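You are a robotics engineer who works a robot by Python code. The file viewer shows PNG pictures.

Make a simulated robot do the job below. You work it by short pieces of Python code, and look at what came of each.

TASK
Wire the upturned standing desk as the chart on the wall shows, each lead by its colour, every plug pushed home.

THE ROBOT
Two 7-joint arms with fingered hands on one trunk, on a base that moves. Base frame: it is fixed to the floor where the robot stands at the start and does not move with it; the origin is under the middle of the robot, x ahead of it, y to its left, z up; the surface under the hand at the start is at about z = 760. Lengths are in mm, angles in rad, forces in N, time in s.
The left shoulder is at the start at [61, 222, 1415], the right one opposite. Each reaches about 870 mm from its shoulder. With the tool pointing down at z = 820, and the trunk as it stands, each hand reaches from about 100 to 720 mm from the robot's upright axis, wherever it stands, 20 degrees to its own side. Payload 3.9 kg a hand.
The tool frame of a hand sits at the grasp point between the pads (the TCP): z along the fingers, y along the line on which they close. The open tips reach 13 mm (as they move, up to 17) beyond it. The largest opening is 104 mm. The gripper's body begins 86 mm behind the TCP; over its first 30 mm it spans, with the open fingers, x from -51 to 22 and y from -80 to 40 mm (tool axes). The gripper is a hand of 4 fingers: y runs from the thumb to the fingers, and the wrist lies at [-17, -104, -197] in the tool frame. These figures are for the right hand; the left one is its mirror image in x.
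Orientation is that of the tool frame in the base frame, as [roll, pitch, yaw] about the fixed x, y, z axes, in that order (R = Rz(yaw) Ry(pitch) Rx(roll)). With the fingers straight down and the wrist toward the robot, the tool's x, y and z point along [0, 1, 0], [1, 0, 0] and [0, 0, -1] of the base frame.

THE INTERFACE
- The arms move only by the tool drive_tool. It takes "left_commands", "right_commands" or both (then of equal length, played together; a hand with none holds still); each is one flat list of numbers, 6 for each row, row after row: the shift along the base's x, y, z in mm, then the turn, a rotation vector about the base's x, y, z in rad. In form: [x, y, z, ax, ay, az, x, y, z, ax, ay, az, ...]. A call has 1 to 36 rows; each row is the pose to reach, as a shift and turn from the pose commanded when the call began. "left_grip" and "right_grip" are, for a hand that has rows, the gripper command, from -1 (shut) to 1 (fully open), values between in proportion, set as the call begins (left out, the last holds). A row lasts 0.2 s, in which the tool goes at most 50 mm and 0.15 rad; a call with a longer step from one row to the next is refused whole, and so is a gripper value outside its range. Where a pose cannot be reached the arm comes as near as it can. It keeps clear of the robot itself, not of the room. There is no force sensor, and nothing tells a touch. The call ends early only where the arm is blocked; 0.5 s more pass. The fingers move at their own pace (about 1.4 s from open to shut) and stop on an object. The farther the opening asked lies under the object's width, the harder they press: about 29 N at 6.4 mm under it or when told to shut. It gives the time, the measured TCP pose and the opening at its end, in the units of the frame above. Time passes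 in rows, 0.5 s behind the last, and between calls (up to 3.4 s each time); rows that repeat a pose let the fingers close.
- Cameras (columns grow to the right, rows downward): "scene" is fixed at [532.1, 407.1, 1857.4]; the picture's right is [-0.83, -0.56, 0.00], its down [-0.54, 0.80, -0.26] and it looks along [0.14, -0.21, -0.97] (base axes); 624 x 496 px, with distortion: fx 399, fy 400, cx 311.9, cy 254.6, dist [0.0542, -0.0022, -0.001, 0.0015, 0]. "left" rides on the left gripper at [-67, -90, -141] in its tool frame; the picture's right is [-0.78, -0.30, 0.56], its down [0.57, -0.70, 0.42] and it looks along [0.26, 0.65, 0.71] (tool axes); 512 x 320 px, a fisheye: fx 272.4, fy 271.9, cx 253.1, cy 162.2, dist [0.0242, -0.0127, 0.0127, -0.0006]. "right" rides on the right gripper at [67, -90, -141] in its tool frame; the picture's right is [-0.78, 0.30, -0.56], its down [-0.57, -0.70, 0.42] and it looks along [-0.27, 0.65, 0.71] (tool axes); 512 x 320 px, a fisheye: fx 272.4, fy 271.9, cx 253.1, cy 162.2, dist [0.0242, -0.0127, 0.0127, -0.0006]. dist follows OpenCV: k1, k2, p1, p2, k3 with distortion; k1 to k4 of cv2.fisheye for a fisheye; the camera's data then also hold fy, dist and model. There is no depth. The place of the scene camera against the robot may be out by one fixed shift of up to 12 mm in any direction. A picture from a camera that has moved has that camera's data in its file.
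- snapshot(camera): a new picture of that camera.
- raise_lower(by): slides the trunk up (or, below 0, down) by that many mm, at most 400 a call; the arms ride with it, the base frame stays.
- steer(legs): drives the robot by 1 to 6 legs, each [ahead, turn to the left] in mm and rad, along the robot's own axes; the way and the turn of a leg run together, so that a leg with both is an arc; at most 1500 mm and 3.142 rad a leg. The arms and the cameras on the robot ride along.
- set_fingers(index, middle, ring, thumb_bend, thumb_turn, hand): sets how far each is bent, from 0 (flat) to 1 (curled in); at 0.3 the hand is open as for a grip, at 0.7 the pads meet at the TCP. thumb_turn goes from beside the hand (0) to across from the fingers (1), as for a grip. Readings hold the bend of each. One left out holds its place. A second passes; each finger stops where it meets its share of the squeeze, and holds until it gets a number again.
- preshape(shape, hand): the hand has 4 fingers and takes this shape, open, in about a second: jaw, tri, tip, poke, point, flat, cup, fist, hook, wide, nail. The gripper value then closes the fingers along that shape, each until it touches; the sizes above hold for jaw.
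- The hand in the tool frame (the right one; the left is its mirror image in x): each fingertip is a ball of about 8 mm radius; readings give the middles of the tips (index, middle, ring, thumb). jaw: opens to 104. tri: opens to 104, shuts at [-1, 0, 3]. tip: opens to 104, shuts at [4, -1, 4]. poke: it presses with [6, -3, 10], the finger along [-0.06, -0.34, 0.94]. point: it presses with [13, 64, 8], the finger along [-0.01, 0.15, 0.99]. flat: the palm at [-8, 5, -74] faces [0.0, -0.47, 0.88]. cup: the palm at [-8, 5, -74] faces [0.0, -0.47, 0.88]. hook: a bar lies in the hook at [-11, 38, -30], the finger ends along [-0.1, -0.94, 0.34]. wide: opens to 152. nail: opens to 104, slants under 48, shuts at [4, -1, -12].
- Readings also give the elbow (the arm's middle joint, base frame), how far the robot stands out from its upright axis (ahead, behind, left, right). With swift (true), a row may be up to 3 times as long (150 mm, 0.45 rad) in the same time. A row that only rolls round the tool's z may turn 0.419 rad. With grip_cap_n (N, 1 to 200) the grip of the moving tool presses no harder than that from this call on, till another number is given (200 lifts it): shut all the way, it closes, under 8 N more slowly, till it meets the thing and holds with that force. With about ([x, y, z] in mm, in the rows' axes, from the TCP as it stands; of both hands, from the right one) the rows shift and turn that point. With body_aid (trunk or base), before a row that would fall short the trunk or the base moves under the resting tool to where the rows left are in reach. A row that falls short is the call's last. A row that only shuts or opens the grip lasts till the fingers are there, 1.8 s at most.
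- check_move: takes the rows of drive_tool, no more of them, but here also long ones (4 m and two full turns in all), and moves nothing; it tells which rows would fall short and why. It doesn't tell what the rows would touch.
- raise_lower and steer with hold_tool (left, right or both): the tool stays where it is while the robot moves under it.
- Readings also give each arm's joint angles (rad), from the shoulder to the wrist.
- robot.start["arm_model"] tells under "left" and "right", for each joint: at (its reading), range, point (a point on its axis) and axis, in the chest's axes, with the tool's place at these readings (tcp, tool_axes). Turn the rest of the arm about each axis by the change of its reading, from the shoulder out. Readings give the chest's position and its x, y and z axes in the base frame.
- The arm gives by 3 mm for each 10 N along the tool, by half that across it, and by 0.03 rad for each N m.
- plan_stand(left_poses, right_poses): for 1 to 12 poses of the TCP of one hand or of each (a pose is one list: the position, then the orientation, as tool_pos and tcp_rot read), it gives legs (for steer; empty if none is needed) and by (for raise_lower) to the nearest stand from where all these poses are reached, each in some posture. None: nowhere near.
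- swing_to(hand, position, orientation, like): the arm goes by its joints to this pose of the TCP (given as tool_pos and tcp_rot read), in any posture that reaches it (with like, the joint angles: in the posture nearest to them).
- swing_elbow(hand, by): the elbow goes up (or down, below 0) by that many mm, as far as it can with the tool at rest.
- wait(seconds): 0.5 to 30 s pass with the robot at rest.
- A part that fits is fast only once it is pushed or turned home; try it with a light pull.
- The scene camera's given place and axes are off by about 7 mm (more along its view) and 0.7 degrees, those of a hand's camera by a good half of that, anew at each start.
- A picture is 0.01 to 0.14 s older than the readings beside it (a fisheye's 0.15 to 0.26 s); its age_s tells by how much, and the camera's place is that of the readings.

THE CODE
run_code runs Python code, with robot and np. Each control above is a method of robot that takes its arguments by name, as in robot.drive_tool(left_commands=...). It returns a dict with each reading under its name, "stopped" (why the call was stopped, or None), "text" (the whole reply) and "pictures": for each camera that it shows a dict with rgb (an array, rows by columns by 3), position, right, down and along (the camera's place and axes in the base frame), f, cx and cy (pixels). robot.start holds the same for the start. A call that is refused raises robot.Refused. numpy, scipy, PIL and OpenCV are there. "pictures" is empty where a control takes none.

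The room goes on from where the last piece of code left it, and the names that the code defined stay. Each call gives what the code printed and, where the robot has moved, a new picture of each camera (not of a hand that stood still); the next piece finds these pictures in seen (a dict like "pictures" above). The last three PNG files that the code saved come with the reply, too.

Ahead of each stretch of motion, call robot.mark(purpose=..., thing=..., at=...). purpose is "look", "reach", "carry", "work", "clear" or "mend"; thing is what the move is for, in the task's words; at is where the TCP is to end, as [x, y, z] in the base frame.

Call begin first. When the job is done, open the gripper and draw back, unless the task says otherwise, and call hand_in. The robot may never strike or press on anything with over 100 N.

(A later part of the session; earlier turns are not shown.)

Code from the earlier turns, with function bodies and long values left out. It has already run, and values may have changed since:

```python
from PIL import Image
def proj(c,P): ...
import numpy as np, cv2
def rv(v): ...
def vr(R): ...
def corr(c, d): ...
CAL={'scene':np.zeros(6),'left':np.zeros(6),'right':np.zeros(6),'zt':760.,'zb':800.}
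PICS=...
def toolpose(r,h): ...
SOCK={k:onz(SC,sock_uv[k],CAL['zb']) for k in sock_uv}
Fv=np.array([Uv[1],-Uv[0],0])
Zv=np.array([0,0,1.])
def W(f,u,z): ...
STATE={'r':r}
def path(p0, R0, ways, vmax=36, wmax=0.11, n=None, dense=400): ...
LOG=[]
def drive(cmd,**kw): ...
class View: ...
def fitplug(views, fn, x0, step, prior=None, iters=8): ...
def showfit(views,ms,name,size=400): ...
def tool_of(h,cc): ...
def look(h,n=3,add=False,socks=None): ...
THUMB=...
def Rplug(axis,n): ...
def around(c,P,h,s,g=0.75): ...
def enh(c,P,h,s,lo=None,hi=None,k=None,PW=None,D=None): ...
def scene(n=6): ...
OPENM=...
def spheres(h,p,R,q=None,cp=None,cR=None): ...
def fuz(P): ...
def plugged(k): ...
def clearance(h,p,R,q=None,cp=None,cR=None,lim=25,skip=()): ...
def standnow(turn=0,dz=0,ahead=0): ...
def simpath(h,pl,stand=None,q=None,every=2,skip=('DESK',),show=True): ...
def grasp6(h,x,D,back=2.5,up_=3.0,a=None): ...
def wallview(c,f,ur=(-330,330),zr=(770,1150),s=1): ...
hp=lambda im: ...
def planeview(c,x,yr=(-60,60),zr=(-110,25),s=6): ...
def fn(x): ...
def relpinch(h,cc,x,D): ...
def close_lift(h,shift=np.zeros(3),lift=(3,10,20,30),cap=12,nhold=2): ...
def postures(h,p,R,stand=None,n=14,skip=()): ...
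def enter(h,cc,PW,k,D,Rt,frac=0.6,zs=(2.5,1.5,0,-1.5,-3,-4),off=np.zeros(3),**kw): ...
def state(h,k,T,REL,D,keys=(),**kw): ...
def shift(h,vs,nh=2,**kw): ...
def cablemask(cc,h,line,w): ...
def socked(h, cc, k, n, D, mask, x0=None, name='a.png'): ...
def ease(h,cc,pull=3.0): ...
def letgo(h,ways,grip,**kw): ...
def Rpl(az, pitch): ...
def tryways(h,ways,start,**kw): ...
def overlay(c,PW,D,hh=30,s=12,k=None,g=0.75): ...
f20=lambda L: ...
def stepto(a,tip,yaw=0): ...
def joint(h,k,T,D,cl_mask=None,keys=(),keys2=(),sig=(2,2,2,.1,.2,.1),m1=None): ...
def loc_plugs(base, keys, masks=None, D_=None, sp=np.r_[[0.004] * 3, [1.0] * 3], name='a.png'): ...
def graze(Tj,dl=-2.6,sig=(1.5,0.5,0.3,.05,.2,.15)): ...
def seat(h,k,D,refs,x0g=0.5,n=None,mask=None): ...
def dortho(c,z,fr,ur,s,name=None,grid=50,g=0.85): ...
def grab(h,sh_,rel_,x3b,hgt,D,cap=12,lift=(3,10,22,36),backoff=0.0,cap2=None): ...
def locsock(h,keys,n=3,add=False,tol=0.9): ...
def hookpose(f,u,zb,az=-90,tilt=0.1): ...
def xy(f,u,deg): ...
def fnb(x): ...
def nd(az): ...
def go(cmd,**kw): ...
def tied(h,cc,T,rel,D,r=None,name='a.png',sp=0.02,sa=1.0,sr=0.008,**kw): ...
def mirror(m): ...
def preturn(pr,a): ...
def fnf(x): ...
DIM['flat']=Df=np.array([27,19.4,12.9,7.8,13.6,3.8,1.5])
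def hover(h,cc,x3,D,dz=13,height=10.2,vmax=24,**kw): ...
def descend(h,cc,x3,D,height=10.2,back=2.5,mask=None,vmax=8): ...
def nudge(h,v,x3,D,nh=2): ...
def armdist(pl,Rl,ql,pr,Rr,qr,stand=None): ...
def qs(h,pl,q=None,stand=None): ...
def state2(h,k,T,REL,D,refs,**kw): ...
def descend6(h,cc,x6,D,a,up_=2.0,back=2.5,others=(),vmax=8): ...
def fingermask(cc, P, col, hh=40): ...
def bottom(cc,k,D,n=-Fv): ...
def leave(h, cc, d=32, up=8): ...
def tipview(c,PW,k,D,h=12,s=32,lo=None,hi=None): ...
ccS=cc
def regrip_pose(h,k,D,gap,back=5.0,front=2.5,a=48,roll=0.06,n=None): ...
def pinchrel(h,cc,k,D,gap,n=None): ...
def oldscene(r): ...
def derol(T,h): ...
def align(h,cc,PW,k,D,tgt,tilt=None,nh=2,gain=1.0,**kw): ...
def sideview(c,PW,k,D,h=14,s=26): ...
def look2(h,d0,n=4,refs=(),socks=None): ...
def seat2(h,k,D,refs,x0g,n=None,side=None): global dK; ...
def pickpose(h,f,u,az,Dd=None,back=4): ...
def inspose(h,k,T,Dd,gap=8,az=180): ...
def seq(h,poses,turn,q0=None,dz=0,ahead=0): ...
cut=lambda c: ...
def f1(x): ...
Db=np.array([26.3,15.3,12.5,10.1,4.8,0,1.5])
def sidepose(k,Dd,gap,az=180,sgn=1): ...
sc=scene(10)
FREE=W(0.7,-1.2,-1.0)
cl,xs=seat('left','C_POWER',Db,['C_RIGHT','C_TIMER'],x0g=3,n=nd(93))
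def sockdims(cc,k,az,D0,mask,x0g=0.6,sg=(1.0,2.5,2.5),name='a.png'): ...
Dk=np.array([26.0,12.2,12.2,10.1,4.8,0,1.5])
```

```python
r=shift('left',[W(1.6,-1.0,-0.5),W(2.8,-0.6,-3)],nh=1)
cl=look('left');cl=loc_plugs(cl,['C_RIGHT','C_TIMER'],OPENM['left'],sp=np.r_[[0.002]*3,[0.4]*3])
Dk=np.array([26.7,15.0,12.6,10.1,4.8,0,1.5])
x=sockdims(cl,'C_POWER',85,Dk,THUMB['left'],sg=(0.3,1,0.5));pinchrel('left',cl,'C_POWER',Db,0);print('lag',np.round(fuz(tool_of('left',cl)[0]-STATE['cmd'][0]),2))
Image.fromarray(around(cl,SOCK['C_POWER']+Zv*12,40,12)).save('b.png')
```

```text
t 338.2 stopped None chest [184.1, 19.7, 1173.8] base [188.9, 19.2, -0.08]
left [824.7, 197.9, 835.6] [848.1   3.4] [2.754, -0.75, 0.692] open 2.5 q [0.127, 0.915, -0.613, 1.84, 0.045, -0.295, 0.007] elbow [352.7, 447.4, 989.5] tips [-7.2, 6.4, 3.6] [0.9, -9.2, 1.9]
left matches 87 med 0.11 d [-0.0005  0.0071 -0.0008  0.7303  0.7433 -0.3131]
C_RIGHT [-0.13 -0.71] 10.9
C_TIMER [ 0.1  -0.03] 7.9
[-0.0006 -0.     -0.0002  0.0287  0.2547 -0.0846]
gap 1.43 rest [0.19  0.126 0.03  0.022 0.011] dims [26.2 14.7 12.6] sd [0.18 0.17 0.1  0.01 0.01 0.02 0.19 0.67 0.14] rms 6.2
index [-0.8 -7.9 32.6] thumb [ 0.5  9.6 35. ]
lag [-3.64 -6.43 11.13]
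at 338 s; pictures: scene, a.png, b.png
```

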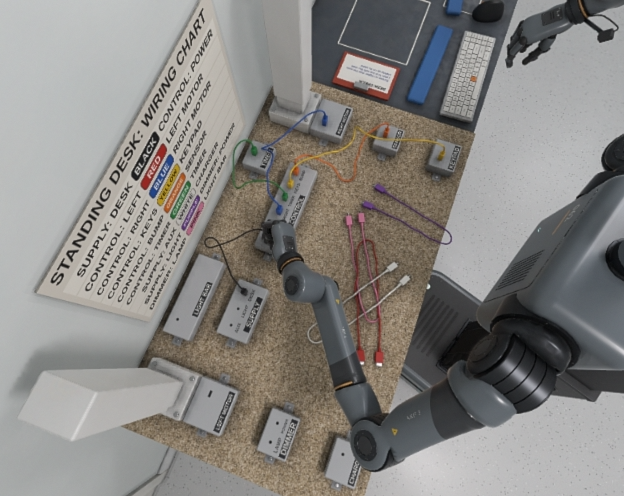

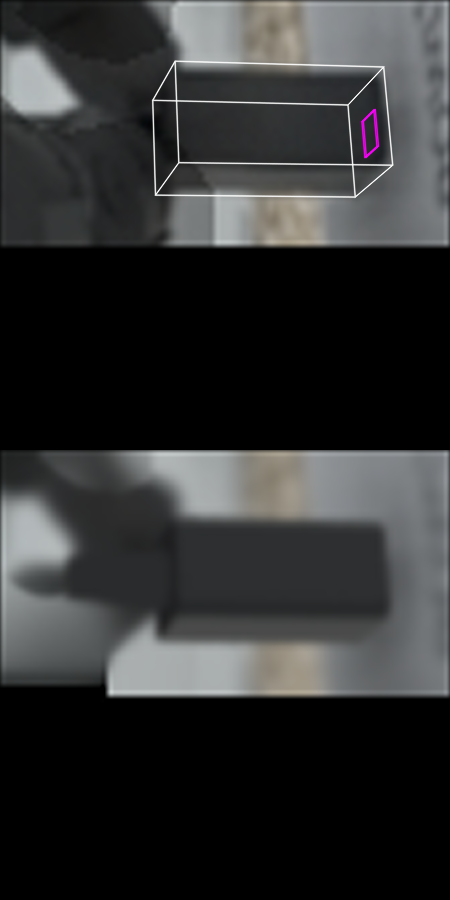

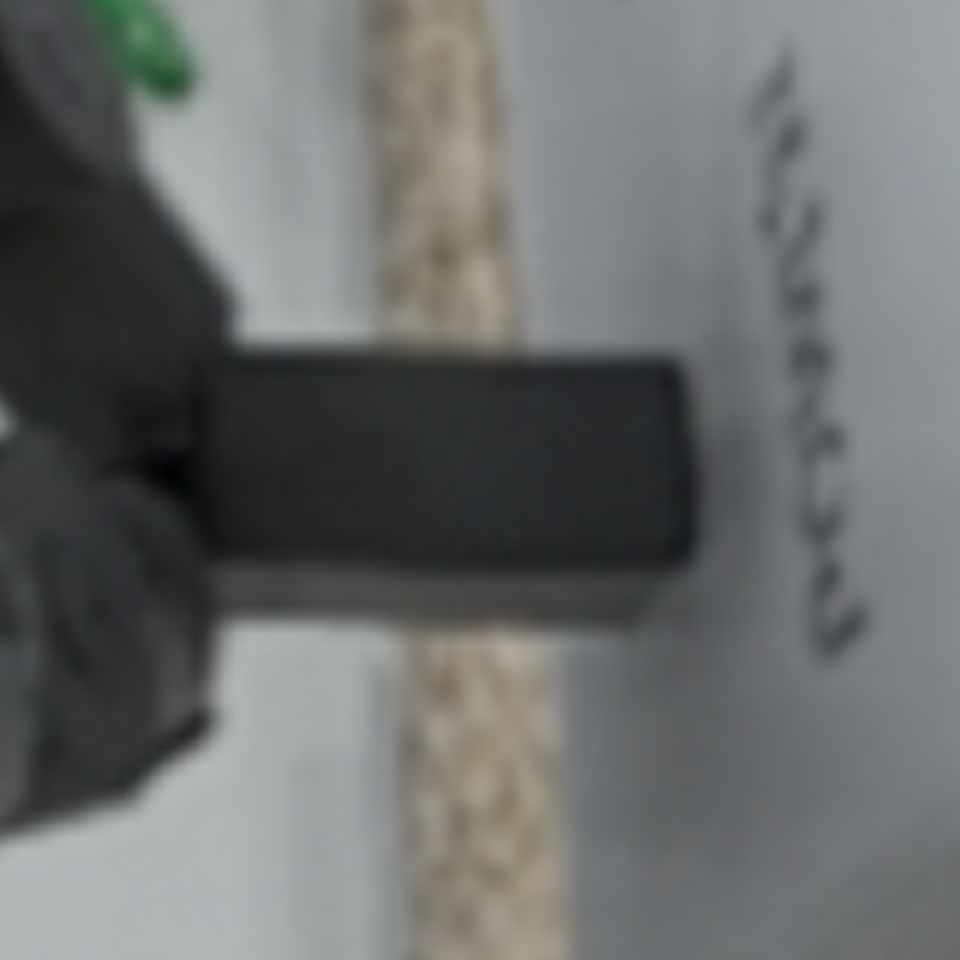

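```python
clA=cl
r=shift('left',[W(0.8,1.2,-2.5),W(1.7,2.4,-5.5)],nh=1)
cl=look('left');cl=loc_plugs(cl,['C_RIGHT','C_TIMER'],OPENM['left'],sp=np.r_[[0.002]*3,[0.4]*3])
x=sockdims(cl,'C_POWER',85,Dk,THUMB['left'],sg=(0.3,1,0.5),name=None);pinchrel('left',cl,'C_POWER',Db,0);print('lag',np.round(fuz(tool_of('left',cl)[0]-STATE['cmd'][0]),2))
Image.fromarray(np.vstack([enh(c_,SOCK['C_POWER']+Zv*8,30,14,lo=10,hi=150)[170:670] for c_ in (clA,cl)])).save('b.png')
```

```text
t 338.9 stopped None chest [184.0, 19.6, 1173.8] base [189.0, 19.2, -0.08]
left [825.1, 198.4, 835.3] [848.6   3.8] [2.746, -0.751, 0.695] open 2.7 q [0.126, 0.909, -0.611, 1.829, 0.045, -0.281, 0.003] elbow [352.9, 451.2, 987.4] tips [-6.6, 7.1, 3.8] [0.9, -9.2, 1.9]
left matches 86 med 0.12 d [-0.0007  0.0072 -0.0007  0.5481  0.9591 -0.5039]
C_RIGHT [-0.08 -0.57] 10.7
C_TIMER [ 0.04 -0.07] 7.6
[-0.0005  0.     -0.      0.0193  0.2063 -0.0575]
gap 1.28 rest [ 0.074 -0.074  0.036  0.034 -0.035] dims [25.9 13.6 12.8] sd [0.17 0.17 0.1  0.01 0.01 0.02 0.19 0.58 0.14] rms 5.6
index [ 0.1 -8.1 32.7] thumb [ 0.8  9.8 34.6]
lag [-5.1  -8.57 16.3 ]
at 339 s; pictures: scene, b.png
```

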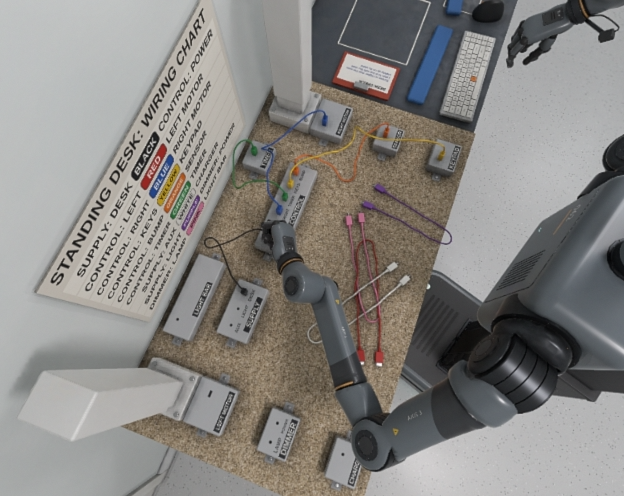

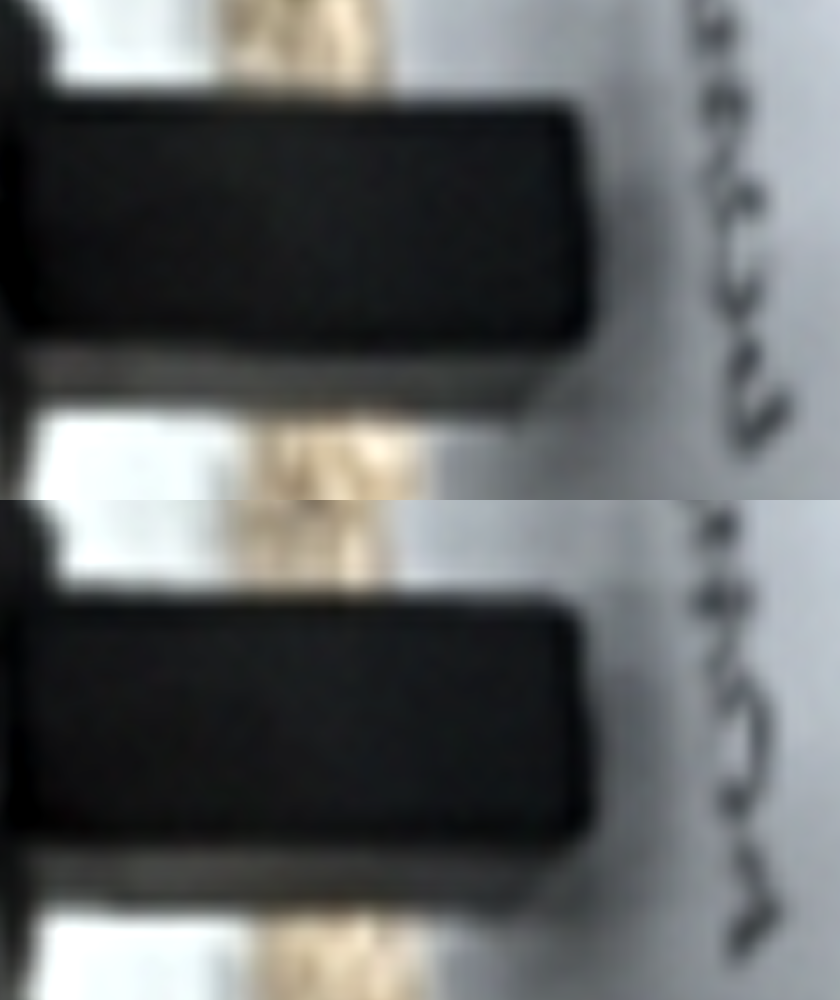

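```python
p2,R2=tool_of('left',cl);e=p2-STATE['cmd'][0]-FREE
r=shift('left',[e*0.5,e*0.97,e*0.97+Zv*3.5],nh=1)
cl=look('left');cl=loc_plugs(cl,['C_RIGHT','C_TIMER'],OPENM['left'],sp=np.r_[[0.002]*3,[0.4]*3])
x=sockdims(cl,'C_POWER',85,Dk,THUMB['left'],sg=(0.3,1,0.5),name=None);pinchrel('left',cl,'C_POWER',Db,0);print('lag',np.round(fuz(tool_of('left',cl)[0]-STATE['cmd'][0]),2))
Image.fromarray(np.vstack([enh(c_,SOCK['C_POWER']+Zv*8,30,14,lo=10,hi=150)[170:670] for c_ in (clA,cl)])).save('b.png')
```

```text
t 339.9 stopped None chest [188.0, 20.8, 1173.3] base [189.0, 19.2, -0.08]
left [823.4, 196.5, 838.0] [846.5   2.4] [2.778, -0.74, 0.681] open 2.0 q [0.136, 0.932, -0.62, 1.868, 0.059, -0.333, 0.014] elbow [353.7, 452.9, 994.5] tips [-6.6, 5.0, 4.0] [0.5, -9.4, 3.8]
left matches 94 med 0.13 d [-0.0004  0.0038 -0.0011  1.5242  1.9814 -0.431 ]
C_RIGHT [ 0.1  -0.54] 10.5
C_TIMER [ 0.08 -0.05] 8.7
[-0.0005 -0.0002  0.0001 -0.0428  0.1925 -0.0495]
gap 1.59 rest [ 0.11   0.081  0.034  0.034 -0.017] dims [27.  14.1 12.9] sd [0.17 0.17 0.1  0.01 0.01 0.02 0.19 0.63 0.13] rms 5.5
index [-0.5 -6.3 34.1] thumb [ 1.3  9.6 35.3]
lag [ 0.11 -1.66 -1.81]
at 340 s; pictures: scene, right, b.png
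```

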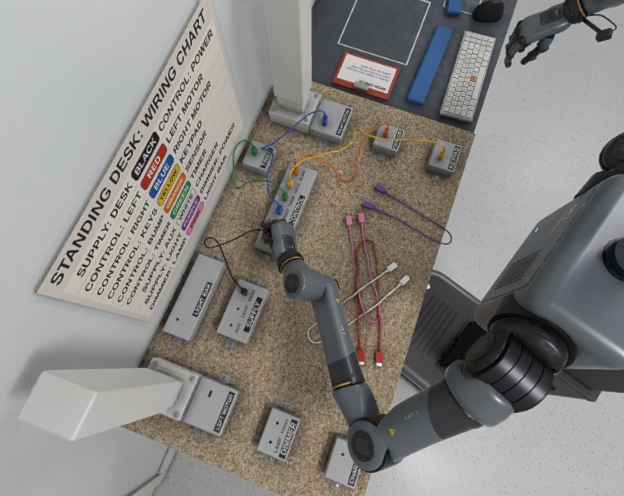

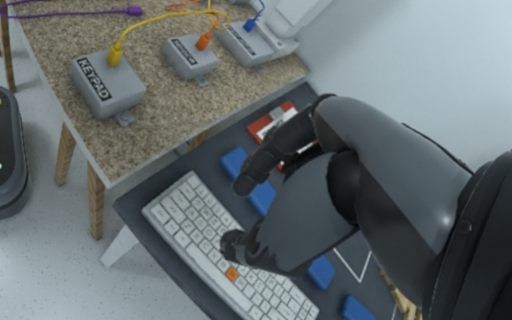

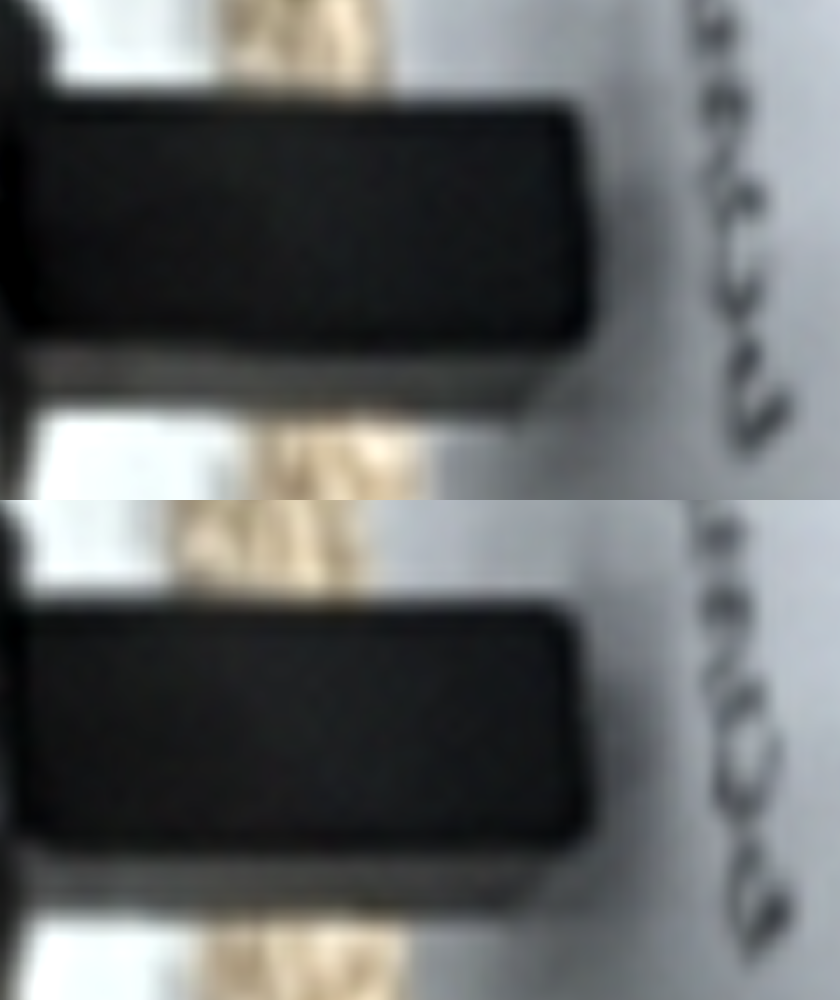

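```python
found=[]
for k,v in list(globals().items()):
    vs=[(k,v)] if isinstance(v,dict) else ([(k+str(i),q) for i,q in enumerate(v)] if isinstance(v,list) else [])
    for nm,q in vs:
        if isinstance(q,dict) and 'c' in q and isinstance(q['c'],dict): q=q['c']
        if isinstance(q,dict) and 'rgb' in q and 'position' in q and q.get('model')=='fisheye':
            d=SOCK['S_DESK']-q['position'];u,v_=proj(q,SOCK['S_DESK'])
            if np.linalg.norm(d)<420 and 0<u<512 and 0<v_<320: print(nm,np.round(fuz(d)),round(u),round(v_));found.append((nm,q))
d=SOCK['C_POWER']-cl['position'];print(fuz(d),np.degrees(np.arctan2(-d[2],np.hypot(d[0],d[1]))))
```

```text
PICS6 [167. 364. -56.] 244 26
PICS8 [168. 354. -60.] 267 15
PICS9 [ 238.  113. -169.] 120 88
PICS10 [ 239.  113. -170.] 120 89
PICS18 [ 236.  114. -170.] 120 89
cc [166.  73. -35.] 214 217
CH1 [165. 363. -59.] 241 24
CH2 [166. 353. -63.] 263 12
CH3 [167. 351. -50.] 257 10
c8 [167. 350. -49.] 258 10
l8 [ 237.  114. -172.] 118 89
CB [172. 346. -33.] 253 3
cC [165. 363. -59.] 241 24
CL5 [ 237.  113. -166.] 117 84
ccS [166.  73. -35.] 214 217
[160.07343488 -70.21534994 -68.55355573] 21.414685209013808
at 340 s; pictures: none, as the robot has not moved
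```

```python
x=sockdims(ccS,'S_DESK',180,Dk,THUMB['right'],sg=(0.3,1,0.5))
x=sockdims(ccS,'S_DESK',180,np.array([26.7,13,13,10.1,4.8,0,1.5]),THUMB['right'],sg=(0.3,2,2),name=None)
Image.fromarray(np.vstack([enh(ccS,SOCK['S_DESK']+Zv*8,30,14,lo=10,hi=150)[170:670],enh(cl,SOCK['C_POWER']+Zv*8,30,14,lo=10,hi=150)[170:670]])).save('b.png')
```

```text
gap 0.4 rest [-0.104  0.208  0.009 -0.012 -0.107] dims [26.7 15.3 12.6] sd [0.11 0.17 0.1  0.01 0.01 0.03 0.14 0.14 0.44] rms 4.0
gap 0.43 rest [-0.038  0.222  0.004 -0.01  -0.109] dims [26.7 15.1 13.4] sd [0.12 0.17 0.1  0.01 0.01 0.03 0.15 0.16 0.88] rms 4.2
at 340 s; pictures: a.png, b.png
```

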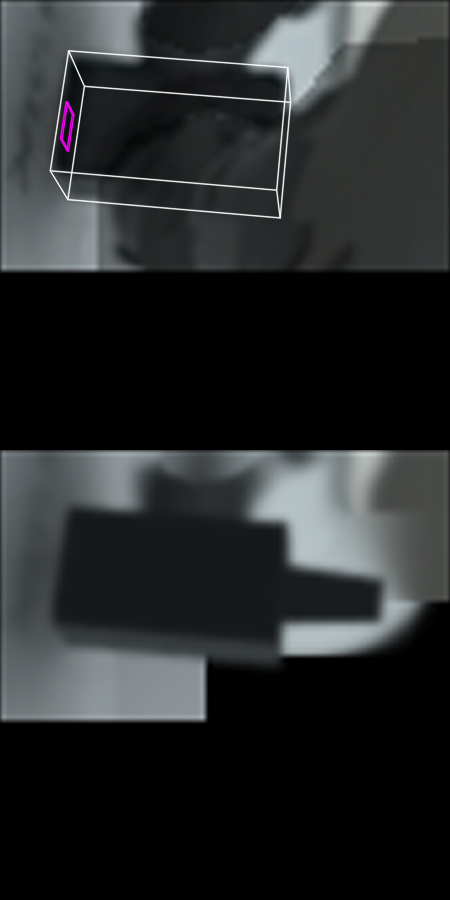

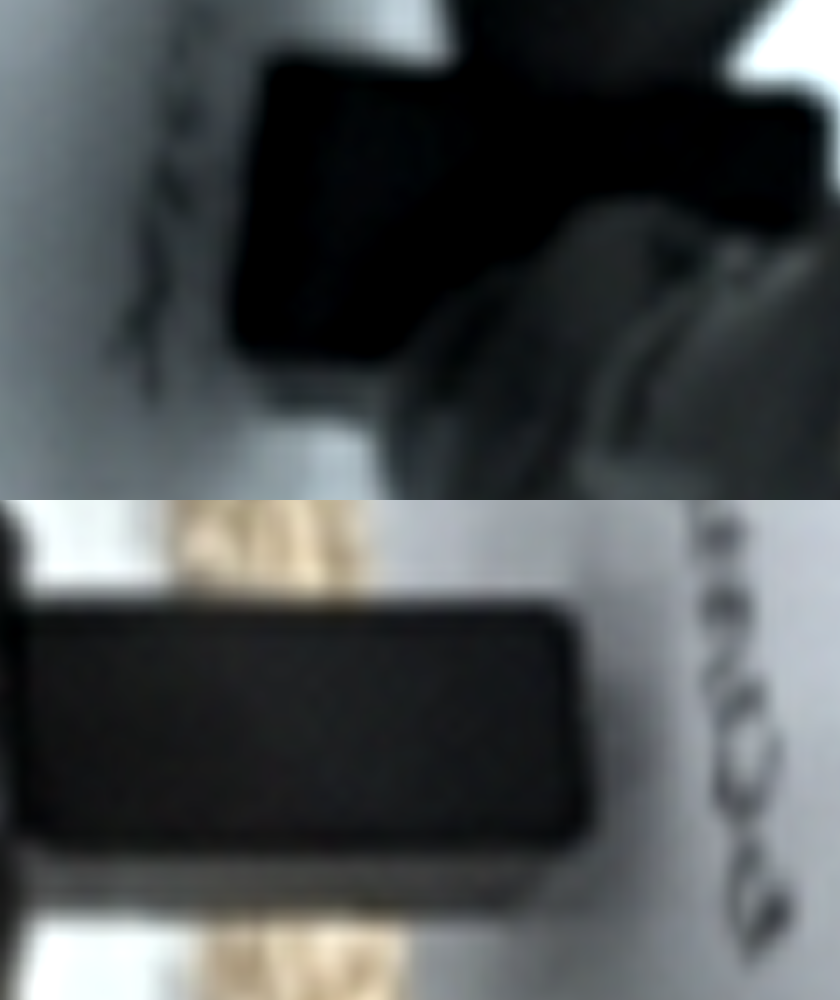

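```python
cands=[]
for i,p_ in enumerate(PICS):
    q=corr(corr(p_['c'],CAL[p_['cam']]),p_['d']);d=SOCK['C_POWER']-q['position'];u,v_=proj(q,SOCK['C_POWER'])
    if np.linalg.norm(d)<330 and 20<u<492 and 20<v_<300: print(i,np.round(fuz(d)),round(u),round(v_));cands.append(q)
fs=fuz(SOCK['C_POWER'])
def rect(c,g=0.8): return dortho(c,795.3,(fs[0]-50,fs[0]+35),(fs[1]-70,fs[1]+35),6,None,grid=10,g=g)
ims=[rect(c_) for c_ in (cands[:2]+[cands[-1],sc,clA,cl])]
Image.fromarray(np.vstack([np.hstack(ims[:2]),np.hstack(ims[2:4]),np.hstack(ims[4:6])])).save('a.png')
```

```text
6 [165. 203. -59.] 218 92
8 [165. 193. -63.] 236 84
9 [ 237.  -47. -172.] 264 73
10 [ 237.  -47. -166.] 266 69
18 [ 235.  -46. -166.] 266 69
at 340 s; pictures: a.png
```

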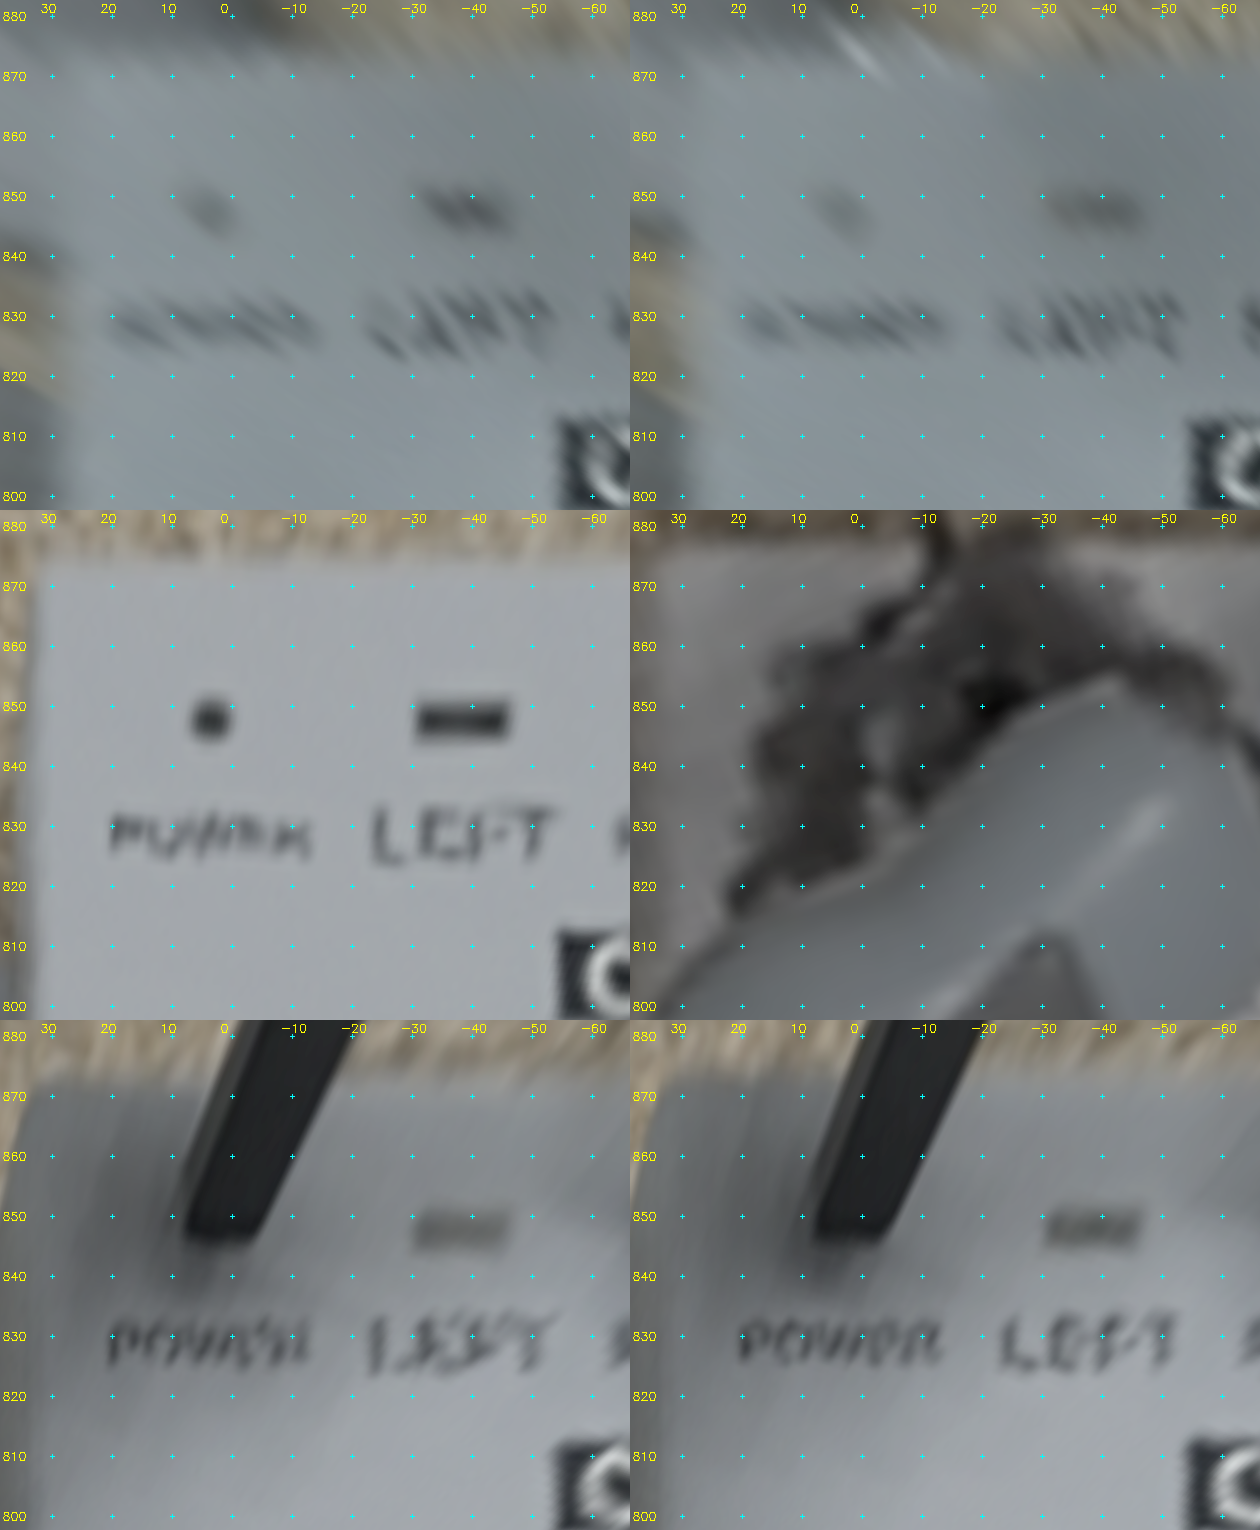

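```python
c0=W(4.2,5.5,-16)
vs=[c0*0.5,c0]+[c0+W(3*np.cos(a),3*np.sin(a),0) for a in np.radians([0,-70,-140,-210,-280,-350])]+[c0+W(1,-1,0)]
r=shift('left',vs,nh=1)
cl=look('left');cl=loc_plugs(cl,['C_RIGHT','C_TIMER'],OPENM['left'],sp=np.r_[[0.002]*3,[0.4]*3])
x=sockdims(cl,'C_POWER',85,Dk,THUMB['left'],sg=(0.3,0.3,0.3),name=None);pinchrel('left',cl,'C_POWER',Db,0);print('lag',np.round(fuz(tool_of('left',cl)[0]-STATE['cmd'][0]),2))
Image.fromarray(np.vstack([enh(c_,SOCK['C_POWER']+Zv*8,30,14,lo=10,hi=150)[170:670] for c_ in (clA,cl)])).save('b.png')
fs2=fuz(SOCK['S_DESK'])
Image.fromarray(np.hstack([rect(cl),dortho(ccS,795.3,(fs2[0]-50,fs2[0]+35),(fs2[1]-35,fs2[1]+70),6,None,grid=10,g=0.8)])).save('a.png')
```

```text
t 342.1 stopped None chest [184.3, 20.8, 1173.5] base [189.0, 19.2, -0.08]
left [825.5, 198.4, 834.7] [849.    3.7] [2.752, -0.75, 0.693] open 2.6 q [0.131, 0.909, -0.613, 1.831, 0.045, -0.29, 0.005] elbow [352.9, 448.7, 989.4] tips [-7.0, 7.1, 2.9] [0.9, -9.0, 1.8]
left matches 83 med 0.12 d [ 0.001   0.0062 -0.0011  0.0085  2.1642  1.1288]
C_RIGHT [-0.01 -0.47] 10.0
C_TIMER [ 0.05 -0.01] 7.4
[-0.0004 -0.0001 -0.     -0.0049  0.1685 -0.051 ]
gap 1.84 rest [ 0.051  0.037  0.05   0.034 -0.042] dims [25.2 14.6 12.6] sd [0.15 0.17 0.1  0.01 0.01 0.02 0.18 0.28 0.11] rms 5.3
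index [ 1.5 -7.8 33. ] thumb [ 3.  10.  34.7]
lag [-2.35 -5.56 11.93]
at 342 s; pictures: scene, b.png, a.png
```

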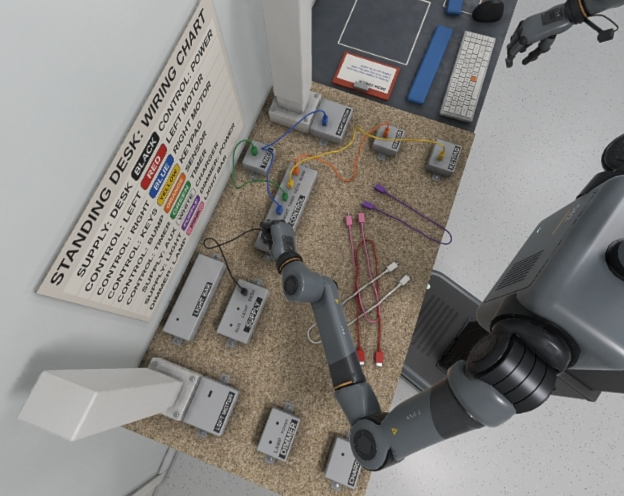

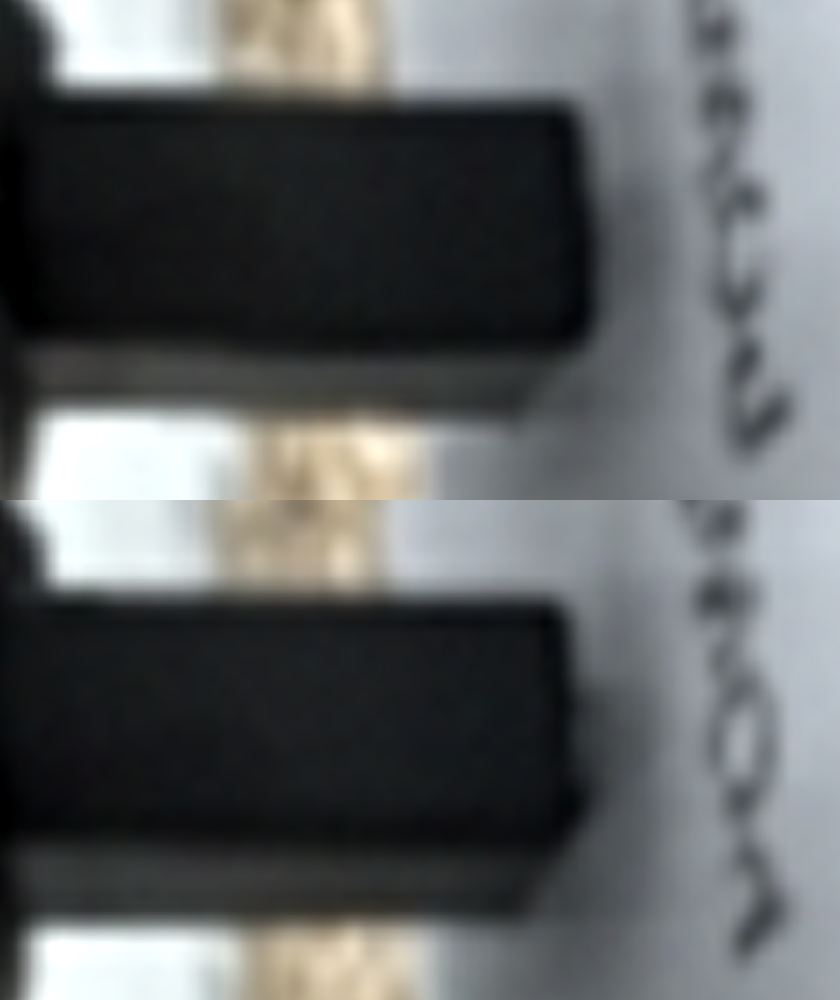

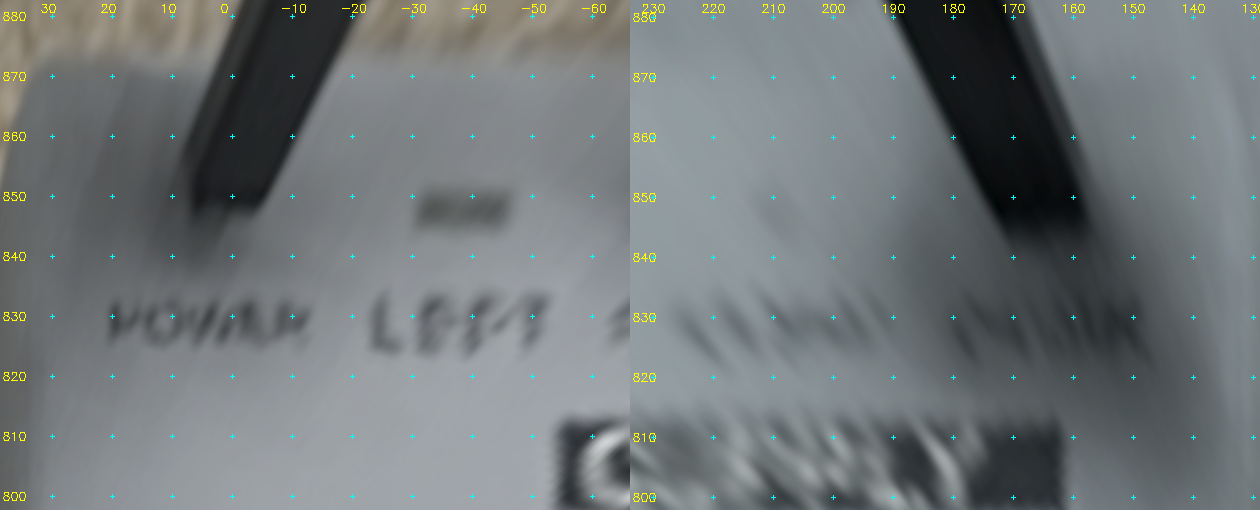

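```python
rowsX=[];Y=[]
for r_ in LOG:
    try:
        b=r_['robot x, y, heading'];Q=rv(-Zv*b[2]);o=np.r_[b[:2],0]
        ch=Q@(np.array(r_['chest position'])-o);m=np.zeros(3)
        for h in ('left','right'):
            el=Q@(np.array(r_[h+'_elbow'])-o);tp,R=toolpose(r_,h);wr=Q@(tp+R@np.array([-17 if h=='right' else 17,-104,-197])-o);tp=Q@(tp-o)
            m+=0.45*el+0.4*wr+0.15*tp
        ax=np.array(r_['chest axes']);pit=(Q@ax[2])[0];rol=(Q@ax[2])[1]
        rowsX.append([r_['time'],m[0],m[1],ch[0],ch[1],pit,rol,ch[2]])
    except KeyError: pass
A=np.array(rowsX);print(A.shape)
import matplotlib;matplotlib.use('Agg');import matplotlib.pyplot as plt
fig,ax=plt.subplots(2,2,figsize=(12,8));ax[0,0].scatter(A[:,1],A[:,3],c=A[:,0]);ax[0,1].scatter(A[:,2],A[:,4],c=A[:,0]);ax[1,0].scatter(A[:,1],A[:,5],c=A[:,0]);ax[1,1].plot(A[:,0],A[:,5],'.-');fig.savefig('a.png')
for r_ in LOG[-12:]: print(r_['time'],r_['chest position'],r_['chest axes'][2])
```

```text
(158, 8)
Traceback (most recent call last):
  File "code278", line 13, in <module>
    import matplotlib;matplotlib.use('Agg');import matplotlib.pyplot as plt
    ^^^^^^^^^^^^^^^^^
ModuleNotFoundError: No module named 'matplotlib'
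at 342 s; pictures: none, as the robot has not moved
```

```python
for a in A[::3]: print(np.round(a,4).tolist()[:1],np.round(a[1:5],1),np.round(a[5:7],4),round(a[7]))
for r_ in LOG[-12:]: print(r_['time'],r_['chest position'],r_['chest axes'][2])
```

```text
[5.7] [812.3  26.4  -2.8   2.8] [0.0003 0.    ] 1414
[19.9] [ 519.1 -184.6   -1.2   -4.7] [ 0.0001 -0.0001] 1181
[28.0] [664.8 -33.6  -1.7  -3.4] [-0.0006  0.0001] 1182
[32.5] [620.5 -45.4  -2.1  -3.9] [-0.0014  0.0002] 1182
[36.9] [621.4 -46.3  -1.   -3.4] [-0.0006  0.0001] 1182
[44.6] [ 663.8 -159.6   -0.5   -3.3] [-0.0003 -0.0002] 1184
[49.9] [ 640.3 -137.1   -0.    -3.1] [ 0.0002 -0.    ] 1183
[64.1] [ 782.4 -265.4    1.3    2.1] [ 0.0002 -0.0001] 1184
[69.3] [ 781.  -268.4   -0.3    2. ] [0.0001 0.    ] 1183
[73.6] [ 781.2 -261.7   -1.8    5.2] [-0.0018  0.0017] 1183
[77.4] [ 780.  -262.5   -0.3    3.2] [-0.0011  0.0013] 1183
[86.8] [ 546.  -207.9    0.9    2.3] [ 0.0001 -0.0001] 1183
[96.3] [ 552.8 -332.     0.9    2.2] [ 0.0001 -0.0002] 1183
[107.8] [660.3  78.    0.3   3.6] [0.0002 0.    ] 1183
[113.4] [615.7  77.1   0.3   2.6] [-0.0004  0.0002] 1182
[118.6] [614.7  73.8  -0.5   2.2] [-0.0006 -0.    ] 1184
[123.9] [649.6  65.3  -0.4   3.2] [0.0001 0.    ] 1182
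[129.8] [650.1  64.8  -2.2   2.9] [-0.002   0.0007] 1182
[137.8] [644.4 -17.8   0.9   2.8] [ 0.0001 -0.0001] 1186
[144.6] [ 504.5 -146.9   -0.1    3.8] [0.0002 0.    ] 1180
[153.0] [ 464.7 -271.2    0.7    3.3] [0.0001 0.0001] 1182
[159.6] [542.  -60.7   0.7   3.2] [0.0001 0.    ] 1182
[163.8] [539.7 -56.7  -1.5   3.7] [-0.0011  0.0006] 1183
[169.6] [509.9 -91.6  -0.6   3.4] [0.0001 0.    ] 1184
[177.5] [568.2 468.8  -0.9  -0.1] [0.0002 0.0003] 1181
[180.0] [566.7 468.8  -1.5   0.8] [-0.0004 -0.0001] 1180
[190.3] [825.7 -53.6  -1.3  -1. ] [ 0.0002 -0.    ] 1179
[198.0] [955.3 252.5  -1.3   1.5] [0.0001 0.0001] 1179
[202.8] [826.   77.6  -0.4   0. ] [ 0.0002 -0.    ] 1182
[207.0] [827.1  78.   -4.7   1.9] [-0.0019  0.0014] 1181
[215.9] [918.6 356.5  -1.2   0.6] [-0.0001 -0.    ] 1182
[225.6] [696.9 -65.1  -1.4   0.9] [ 0.0002 -0.    ] 1180
[230.8] [662.5 -62.2  -0.8   0.8] [-0.0003  0.0003] 1180
[234.4] [665.4 -64.2  -2.7   2.6] [-0.0018  0.0024] 1180
[242.3] [823.2 317.   -0.6   0.9] [0.0002 0.0003] 1178
[246.2] [832.7 313.1  -2.2   0.9] [0.0002 0.0001] 1180
[252.8] [870.5 261.1  -1.5   0.1] [-0.0002  0.0003] 1181
[256.9] [870.2 264.3  -2.4   1.3] [0.0001 0.0003] 1181
[267.5] [ 589.6 -323.1   -0.2    2.4] [ 0.0001 -0.0002] 1180
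[270.8] [ 575.5 -333.6   -0.7    2.4] [-0.0004 -0.0002] 1180
[274.9] [ 565.9 -337.2   -3.4    1.2] [-0.0034 -0.0015] 1180
[280.4] [ 591.5 -308.2   -3.1    0.6] [-0.0021 -0.0016] 1180
[283.3] [ 590.4 -311.    -3.3    0.7] [-0.0028 -0.0014] 1179
[290.2] [ 582.5 -163.6   -1.     1.6] [-0.0004 -0.0003] 1182
[299.0] [ 485.8 -595.7   -0.8    1.8] [ 0.0002 -0.0004] 1180
[303.2] [ 457.9 -601.1   -1.4    1.7] [ 0.     -0.0002] 1180
[307.8] [ 446.4 -590.6   -2.9    0.8] [-0.0012 -0.001 ] 1179
[316.3] [446.5 -36.1  -2.1   2.6] [0. 0.] 1175
[324.6] [ 512.8 -214.7   -1.7    1.7] [ 0.     -0.0001] 1174
[328.3] [ 507.4 -231.4   -1.9    1.4] [-0.0002 -0.0004] 1174
[331.5] [ 502.3 -230.6   -2.8    0.5] [-0.0024 -0.0027] 1174
[337.4] [ 518.7 -185.3   -3.1    0.7] [-0.002  -0.0014] 1174
[339.9] [ 523.7 -185.1   -1.1    1.5] [ 0.0001 -0.0003] 1173
327.0 [187.5, 21.0, 1174.2] [0.0001, -0.0001, 1.0]
328.3 [187.2, 20.7, 1174.2] [-0.0002, -0.0004, 1.0]
329.3 [186.4, 20.6, 1175.3] [-0.0014, -0.0012, 1.0]
330.5 [186.5, 20.4, 1173.7] [-0.0022, -0.002, 1.0]
331.5 [186.2, 19.9, 1173.8] [-0.0026, -0.0025, 1.0]
332.3 [187.0, 20.6, 1173.2] [-0.0003, -0.0007, 1.0]
334.7 [188.3, 22.5, 1174.7] [0.0001, -0.0001, 1.0]
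337.4 [185.9, 20.1, 1174.4] [-0.0021, -0.0012, 1.0]
338.2 [184.1, 19.7, 1173.8] [-0.003, -0.0014, 1.0]
338.9 [184.0, 19.6, 1173.8] [-0.0043, -0.0021, 1.0]
339.9 [188.0, 20.8, 1173.3] [0.0001, -0.0003, 1.0]
342.1 [184.3, 20.8, 1173.5] [-0.003, -0.0013, 1.0]
at 342 s; pictures: none, as the robot has not moved
```

```python
def twistpose(h,k,Dd,gap,az,back=4.0,a=25,roll=0.0,front=0.0):
    return regrip_pose(h,k,Dd,gap,back=back,front=front,a=a,roll=roll,n=nd(az))
p2,R2=tool_of('left',cl)
for a in (20,30):
    ws=[twistpose('left','C_POWER',Dk,1.4,az,a=a) for az in (178,200,225,250,270)]
    print(a,tryways('left',ws,(p2,R2),vmax=20,wmax=0.12));simpath('left',path(p2,R2,ws,vmax=20,wmax=0.12),every=3)
```

```text
20 (20, 'every row is in reach')
0 [850.   5. 831.] [ 0.2   0.98 -0.68  1.83  0.14 -0.3   0.02] e 0 elb [ 461.  362. 1008.] {'CONTROL': ('th1', 20)}
3 [850.   4. 819.] [ 0.76  1.26 -1.23  1.82  0.93 -0.3  -0.13] e 0 elb [ 541.  356. 1122.] {'CONTROL': ('th1', 10)}
6 [850.   5. 819.] [ 0.67  1.19 -1.11  1.83  0.63 -0.51  0.3 ] e 0 elb [ 537.  352. 1097.] {'CONTROL': ('th1', 10)}
9 [849.   6. 819.] [ 0.56  1.05 -0.98  1.84  0.32 -0.84  0.68] e 0 elb [ 529.  337. 1054.] {'CONTROL': ('th1', 10)}
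12 [849.   6. 819.] [ 0.56  0.9  -0.96  1.8   0.18 -1.18  0.94] e 0 elb [ 534.  305. 1025.] {'CONTROL': ('th1', 10)}
15 [848.   6. 819.] [ 0.62  0.74 -0.95  1.68  0.12 -1.49  1.16] e 0 elb [ 544.  262. 1006.] {'CONTROL': ('th1', 10)}
18 [847.   6. 819.] [ 0.67  0.63 -0.94  1.56  0.12 -1.67  1.3 ] e 0 elb [551. 227. 999.] {'CONTROL': ('th1', 10)}
30 (19, 'every row is in reach')
0 [850.   5. 830.] [ 0.2   0.98 -0.68  1.83  0.14 -0.3   0.02] e 0 elb [ 461.  362. 1008.] {'CONTROL': ('th1', 19)}
3 [849.   4. 819.] [ 0.53  1.18 -1.    1.84  0.57 -0.39  0.03] e 0 elb [ 518.  363. 1079.] {'CONTROL': ('th1', 10)}
6 [849.   5. 819.] [ 0.37  0.96 -0.8   1.85  0.18 -0.75  0.36] e 0 elb [ 496.  340. 1016.] {'CONTROL': ('th1', 10)}
9 [849.   5. 819.] [ 0.37  0.77 -0.77  1.8  -0.04 -1.08  0.59] e 0 elb [495. 299. 979.] {'CONTROL': ('th1', 10)}
12 [848.   5. 819.] [ 0.44  0.59 -0.77  1.67 -0.17 -1.39  0.78] e 0 elb [504. 248. 960.] {'CONTROL': ('th1', 10)}
15 [847.   5. 819.] [ 0.53  0.42 -0.74  1.46 -0.24 -1.64  0.95] e 0 elb [514. 191. 954.] {'CONTROL': ('th1', 10)}
17 [847.   5. 819.] [ 0.57  0.35 -0.71  1.37 -0.27 -1.72  1.01] e 0 elb [518. 168. 955.] {'CONTROL': ('th1', 10)}
at 342 s; pictures: scene
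```

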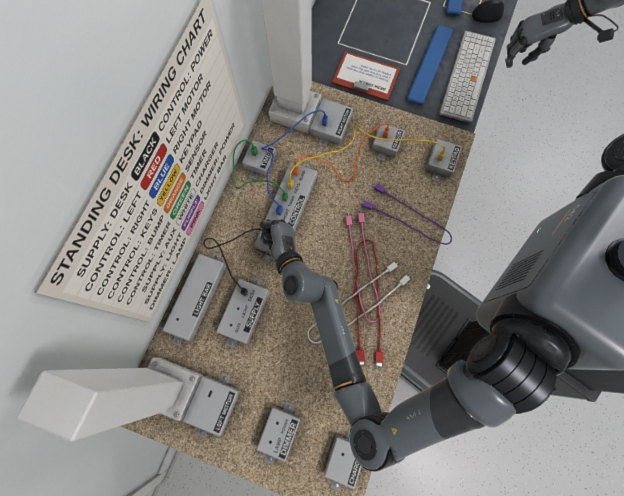

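```python
robot.mark(purpose='mend',thing='black plug in CONTROL: POWER, 1 mm proud: grip its body to turn it',at=[float(v) for v in SOCK['C_POWER']+Zv*22])
pc_,Rc_=STATE['cmd'];pr_,Rr_=twistpose('left','C_POWER',Dk,1.4,178,back=5.5,a=30)
e=(p2-pc_-FREE);dp=pr_-FREE-pc_;w=vr(Rr_@Rc_.T)
rows=[np.r_[e*0.6,0,0,0],np.r_[e+Zv*0.5,0,0,0],np.r_[e+Zv*0.5,0,0,0]]+[np.r_[e+(dp-e)*f_,w*f_] for f_ in (0.25,0.6,0.9,1,1)]
drive({'left_commands':[float(v) for q in rows[:2] for v in q]})
rows=[q-rows[1] for q in rows[2:]]
r=drive({'left_commands':[float(v) for q in rows for v in q]},left_grip=-0.58);STATE['cmd']=(pr_-FREE,Rr_)
cl=look('left');cl=loc_plugs(cl,['C_RIGHT','C_TIMER'],OPENM['left'],sp=np.r_[[0.002]*3,[0.4]*3])
Dk=np.array([26.7,15.2,12.6,10.1,4.8,0,1.5])
x=sockdims(cl,'C_POWER',88,Dk,OPENM['left'],sg=(0.2,0.2,0.2));pinchrel('left',cl,'C_POWER',Db,0);print('lag',np.round(fuz(tool_of('left',cl)[0]-STATE['cmd'][0]),2))
Image.fromarray(around(cl,SOCK['C_POWER']+Zv*12,40,12)).save('b.png')
```

```text
t 342.7 stopped None chest [188.1, 20.9, 1174.2] base [189.0, 19.2, -0.08]
left [826.0, 199.2, 836.6] [849.7   4.4] [2.773, -0.74, 0.684] open 2.0 q [0.138, 0.925, -0.62, 1.854, 0.056, -0.323, 0.012] elbow [359.3, 449.7, 990.0] tips [-7.0, 7.1, 2.9] [1.0, -9.6, 3.3]
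t 344.7 stopped None chest [188.6, 21.2, 1174.5] base [189.0, 19.2, -0.08]
left [824.7, 198.4, 821.9] [848.2   3.9] [2.982, -0.505, 0.466] open 23.5 q [0.579, 1.227, -1.054, 1.859, 0.691, -0.323, -0.08] elbow [427.4, 477.1, 1094.5] tips [-8.0, 17.5, 3.7] [-0.5, -19.9, 2.7]
left matches 125 med 0.1 d [-0.0034 -0.0099  0.006   2.1394 -0.054   1.1889]
C_RIGHT [ 0.08 -0.02] 9.0
C_TIMER [0.09 0.13] 6.2
[ 0.0002 -0.0002 -0.     -0.0327  0.0023 -0.0225]
gap 2.17 rest [ 0.158 -0.09   0.032  0.027  0.019] dims [26.3 15.1 12.6] sd [0.16 0.15 0.11 0.01 0.01 0.01 0.12 0.18 0.1 ] rms 3.5
index [ -0.7 -19.2  21. ] thumb [-0.7 19.  20.3]
lag [ 0.4  -2.03 -0.43]
at 345 s; pictures: scene, left, a.png, b.png
```

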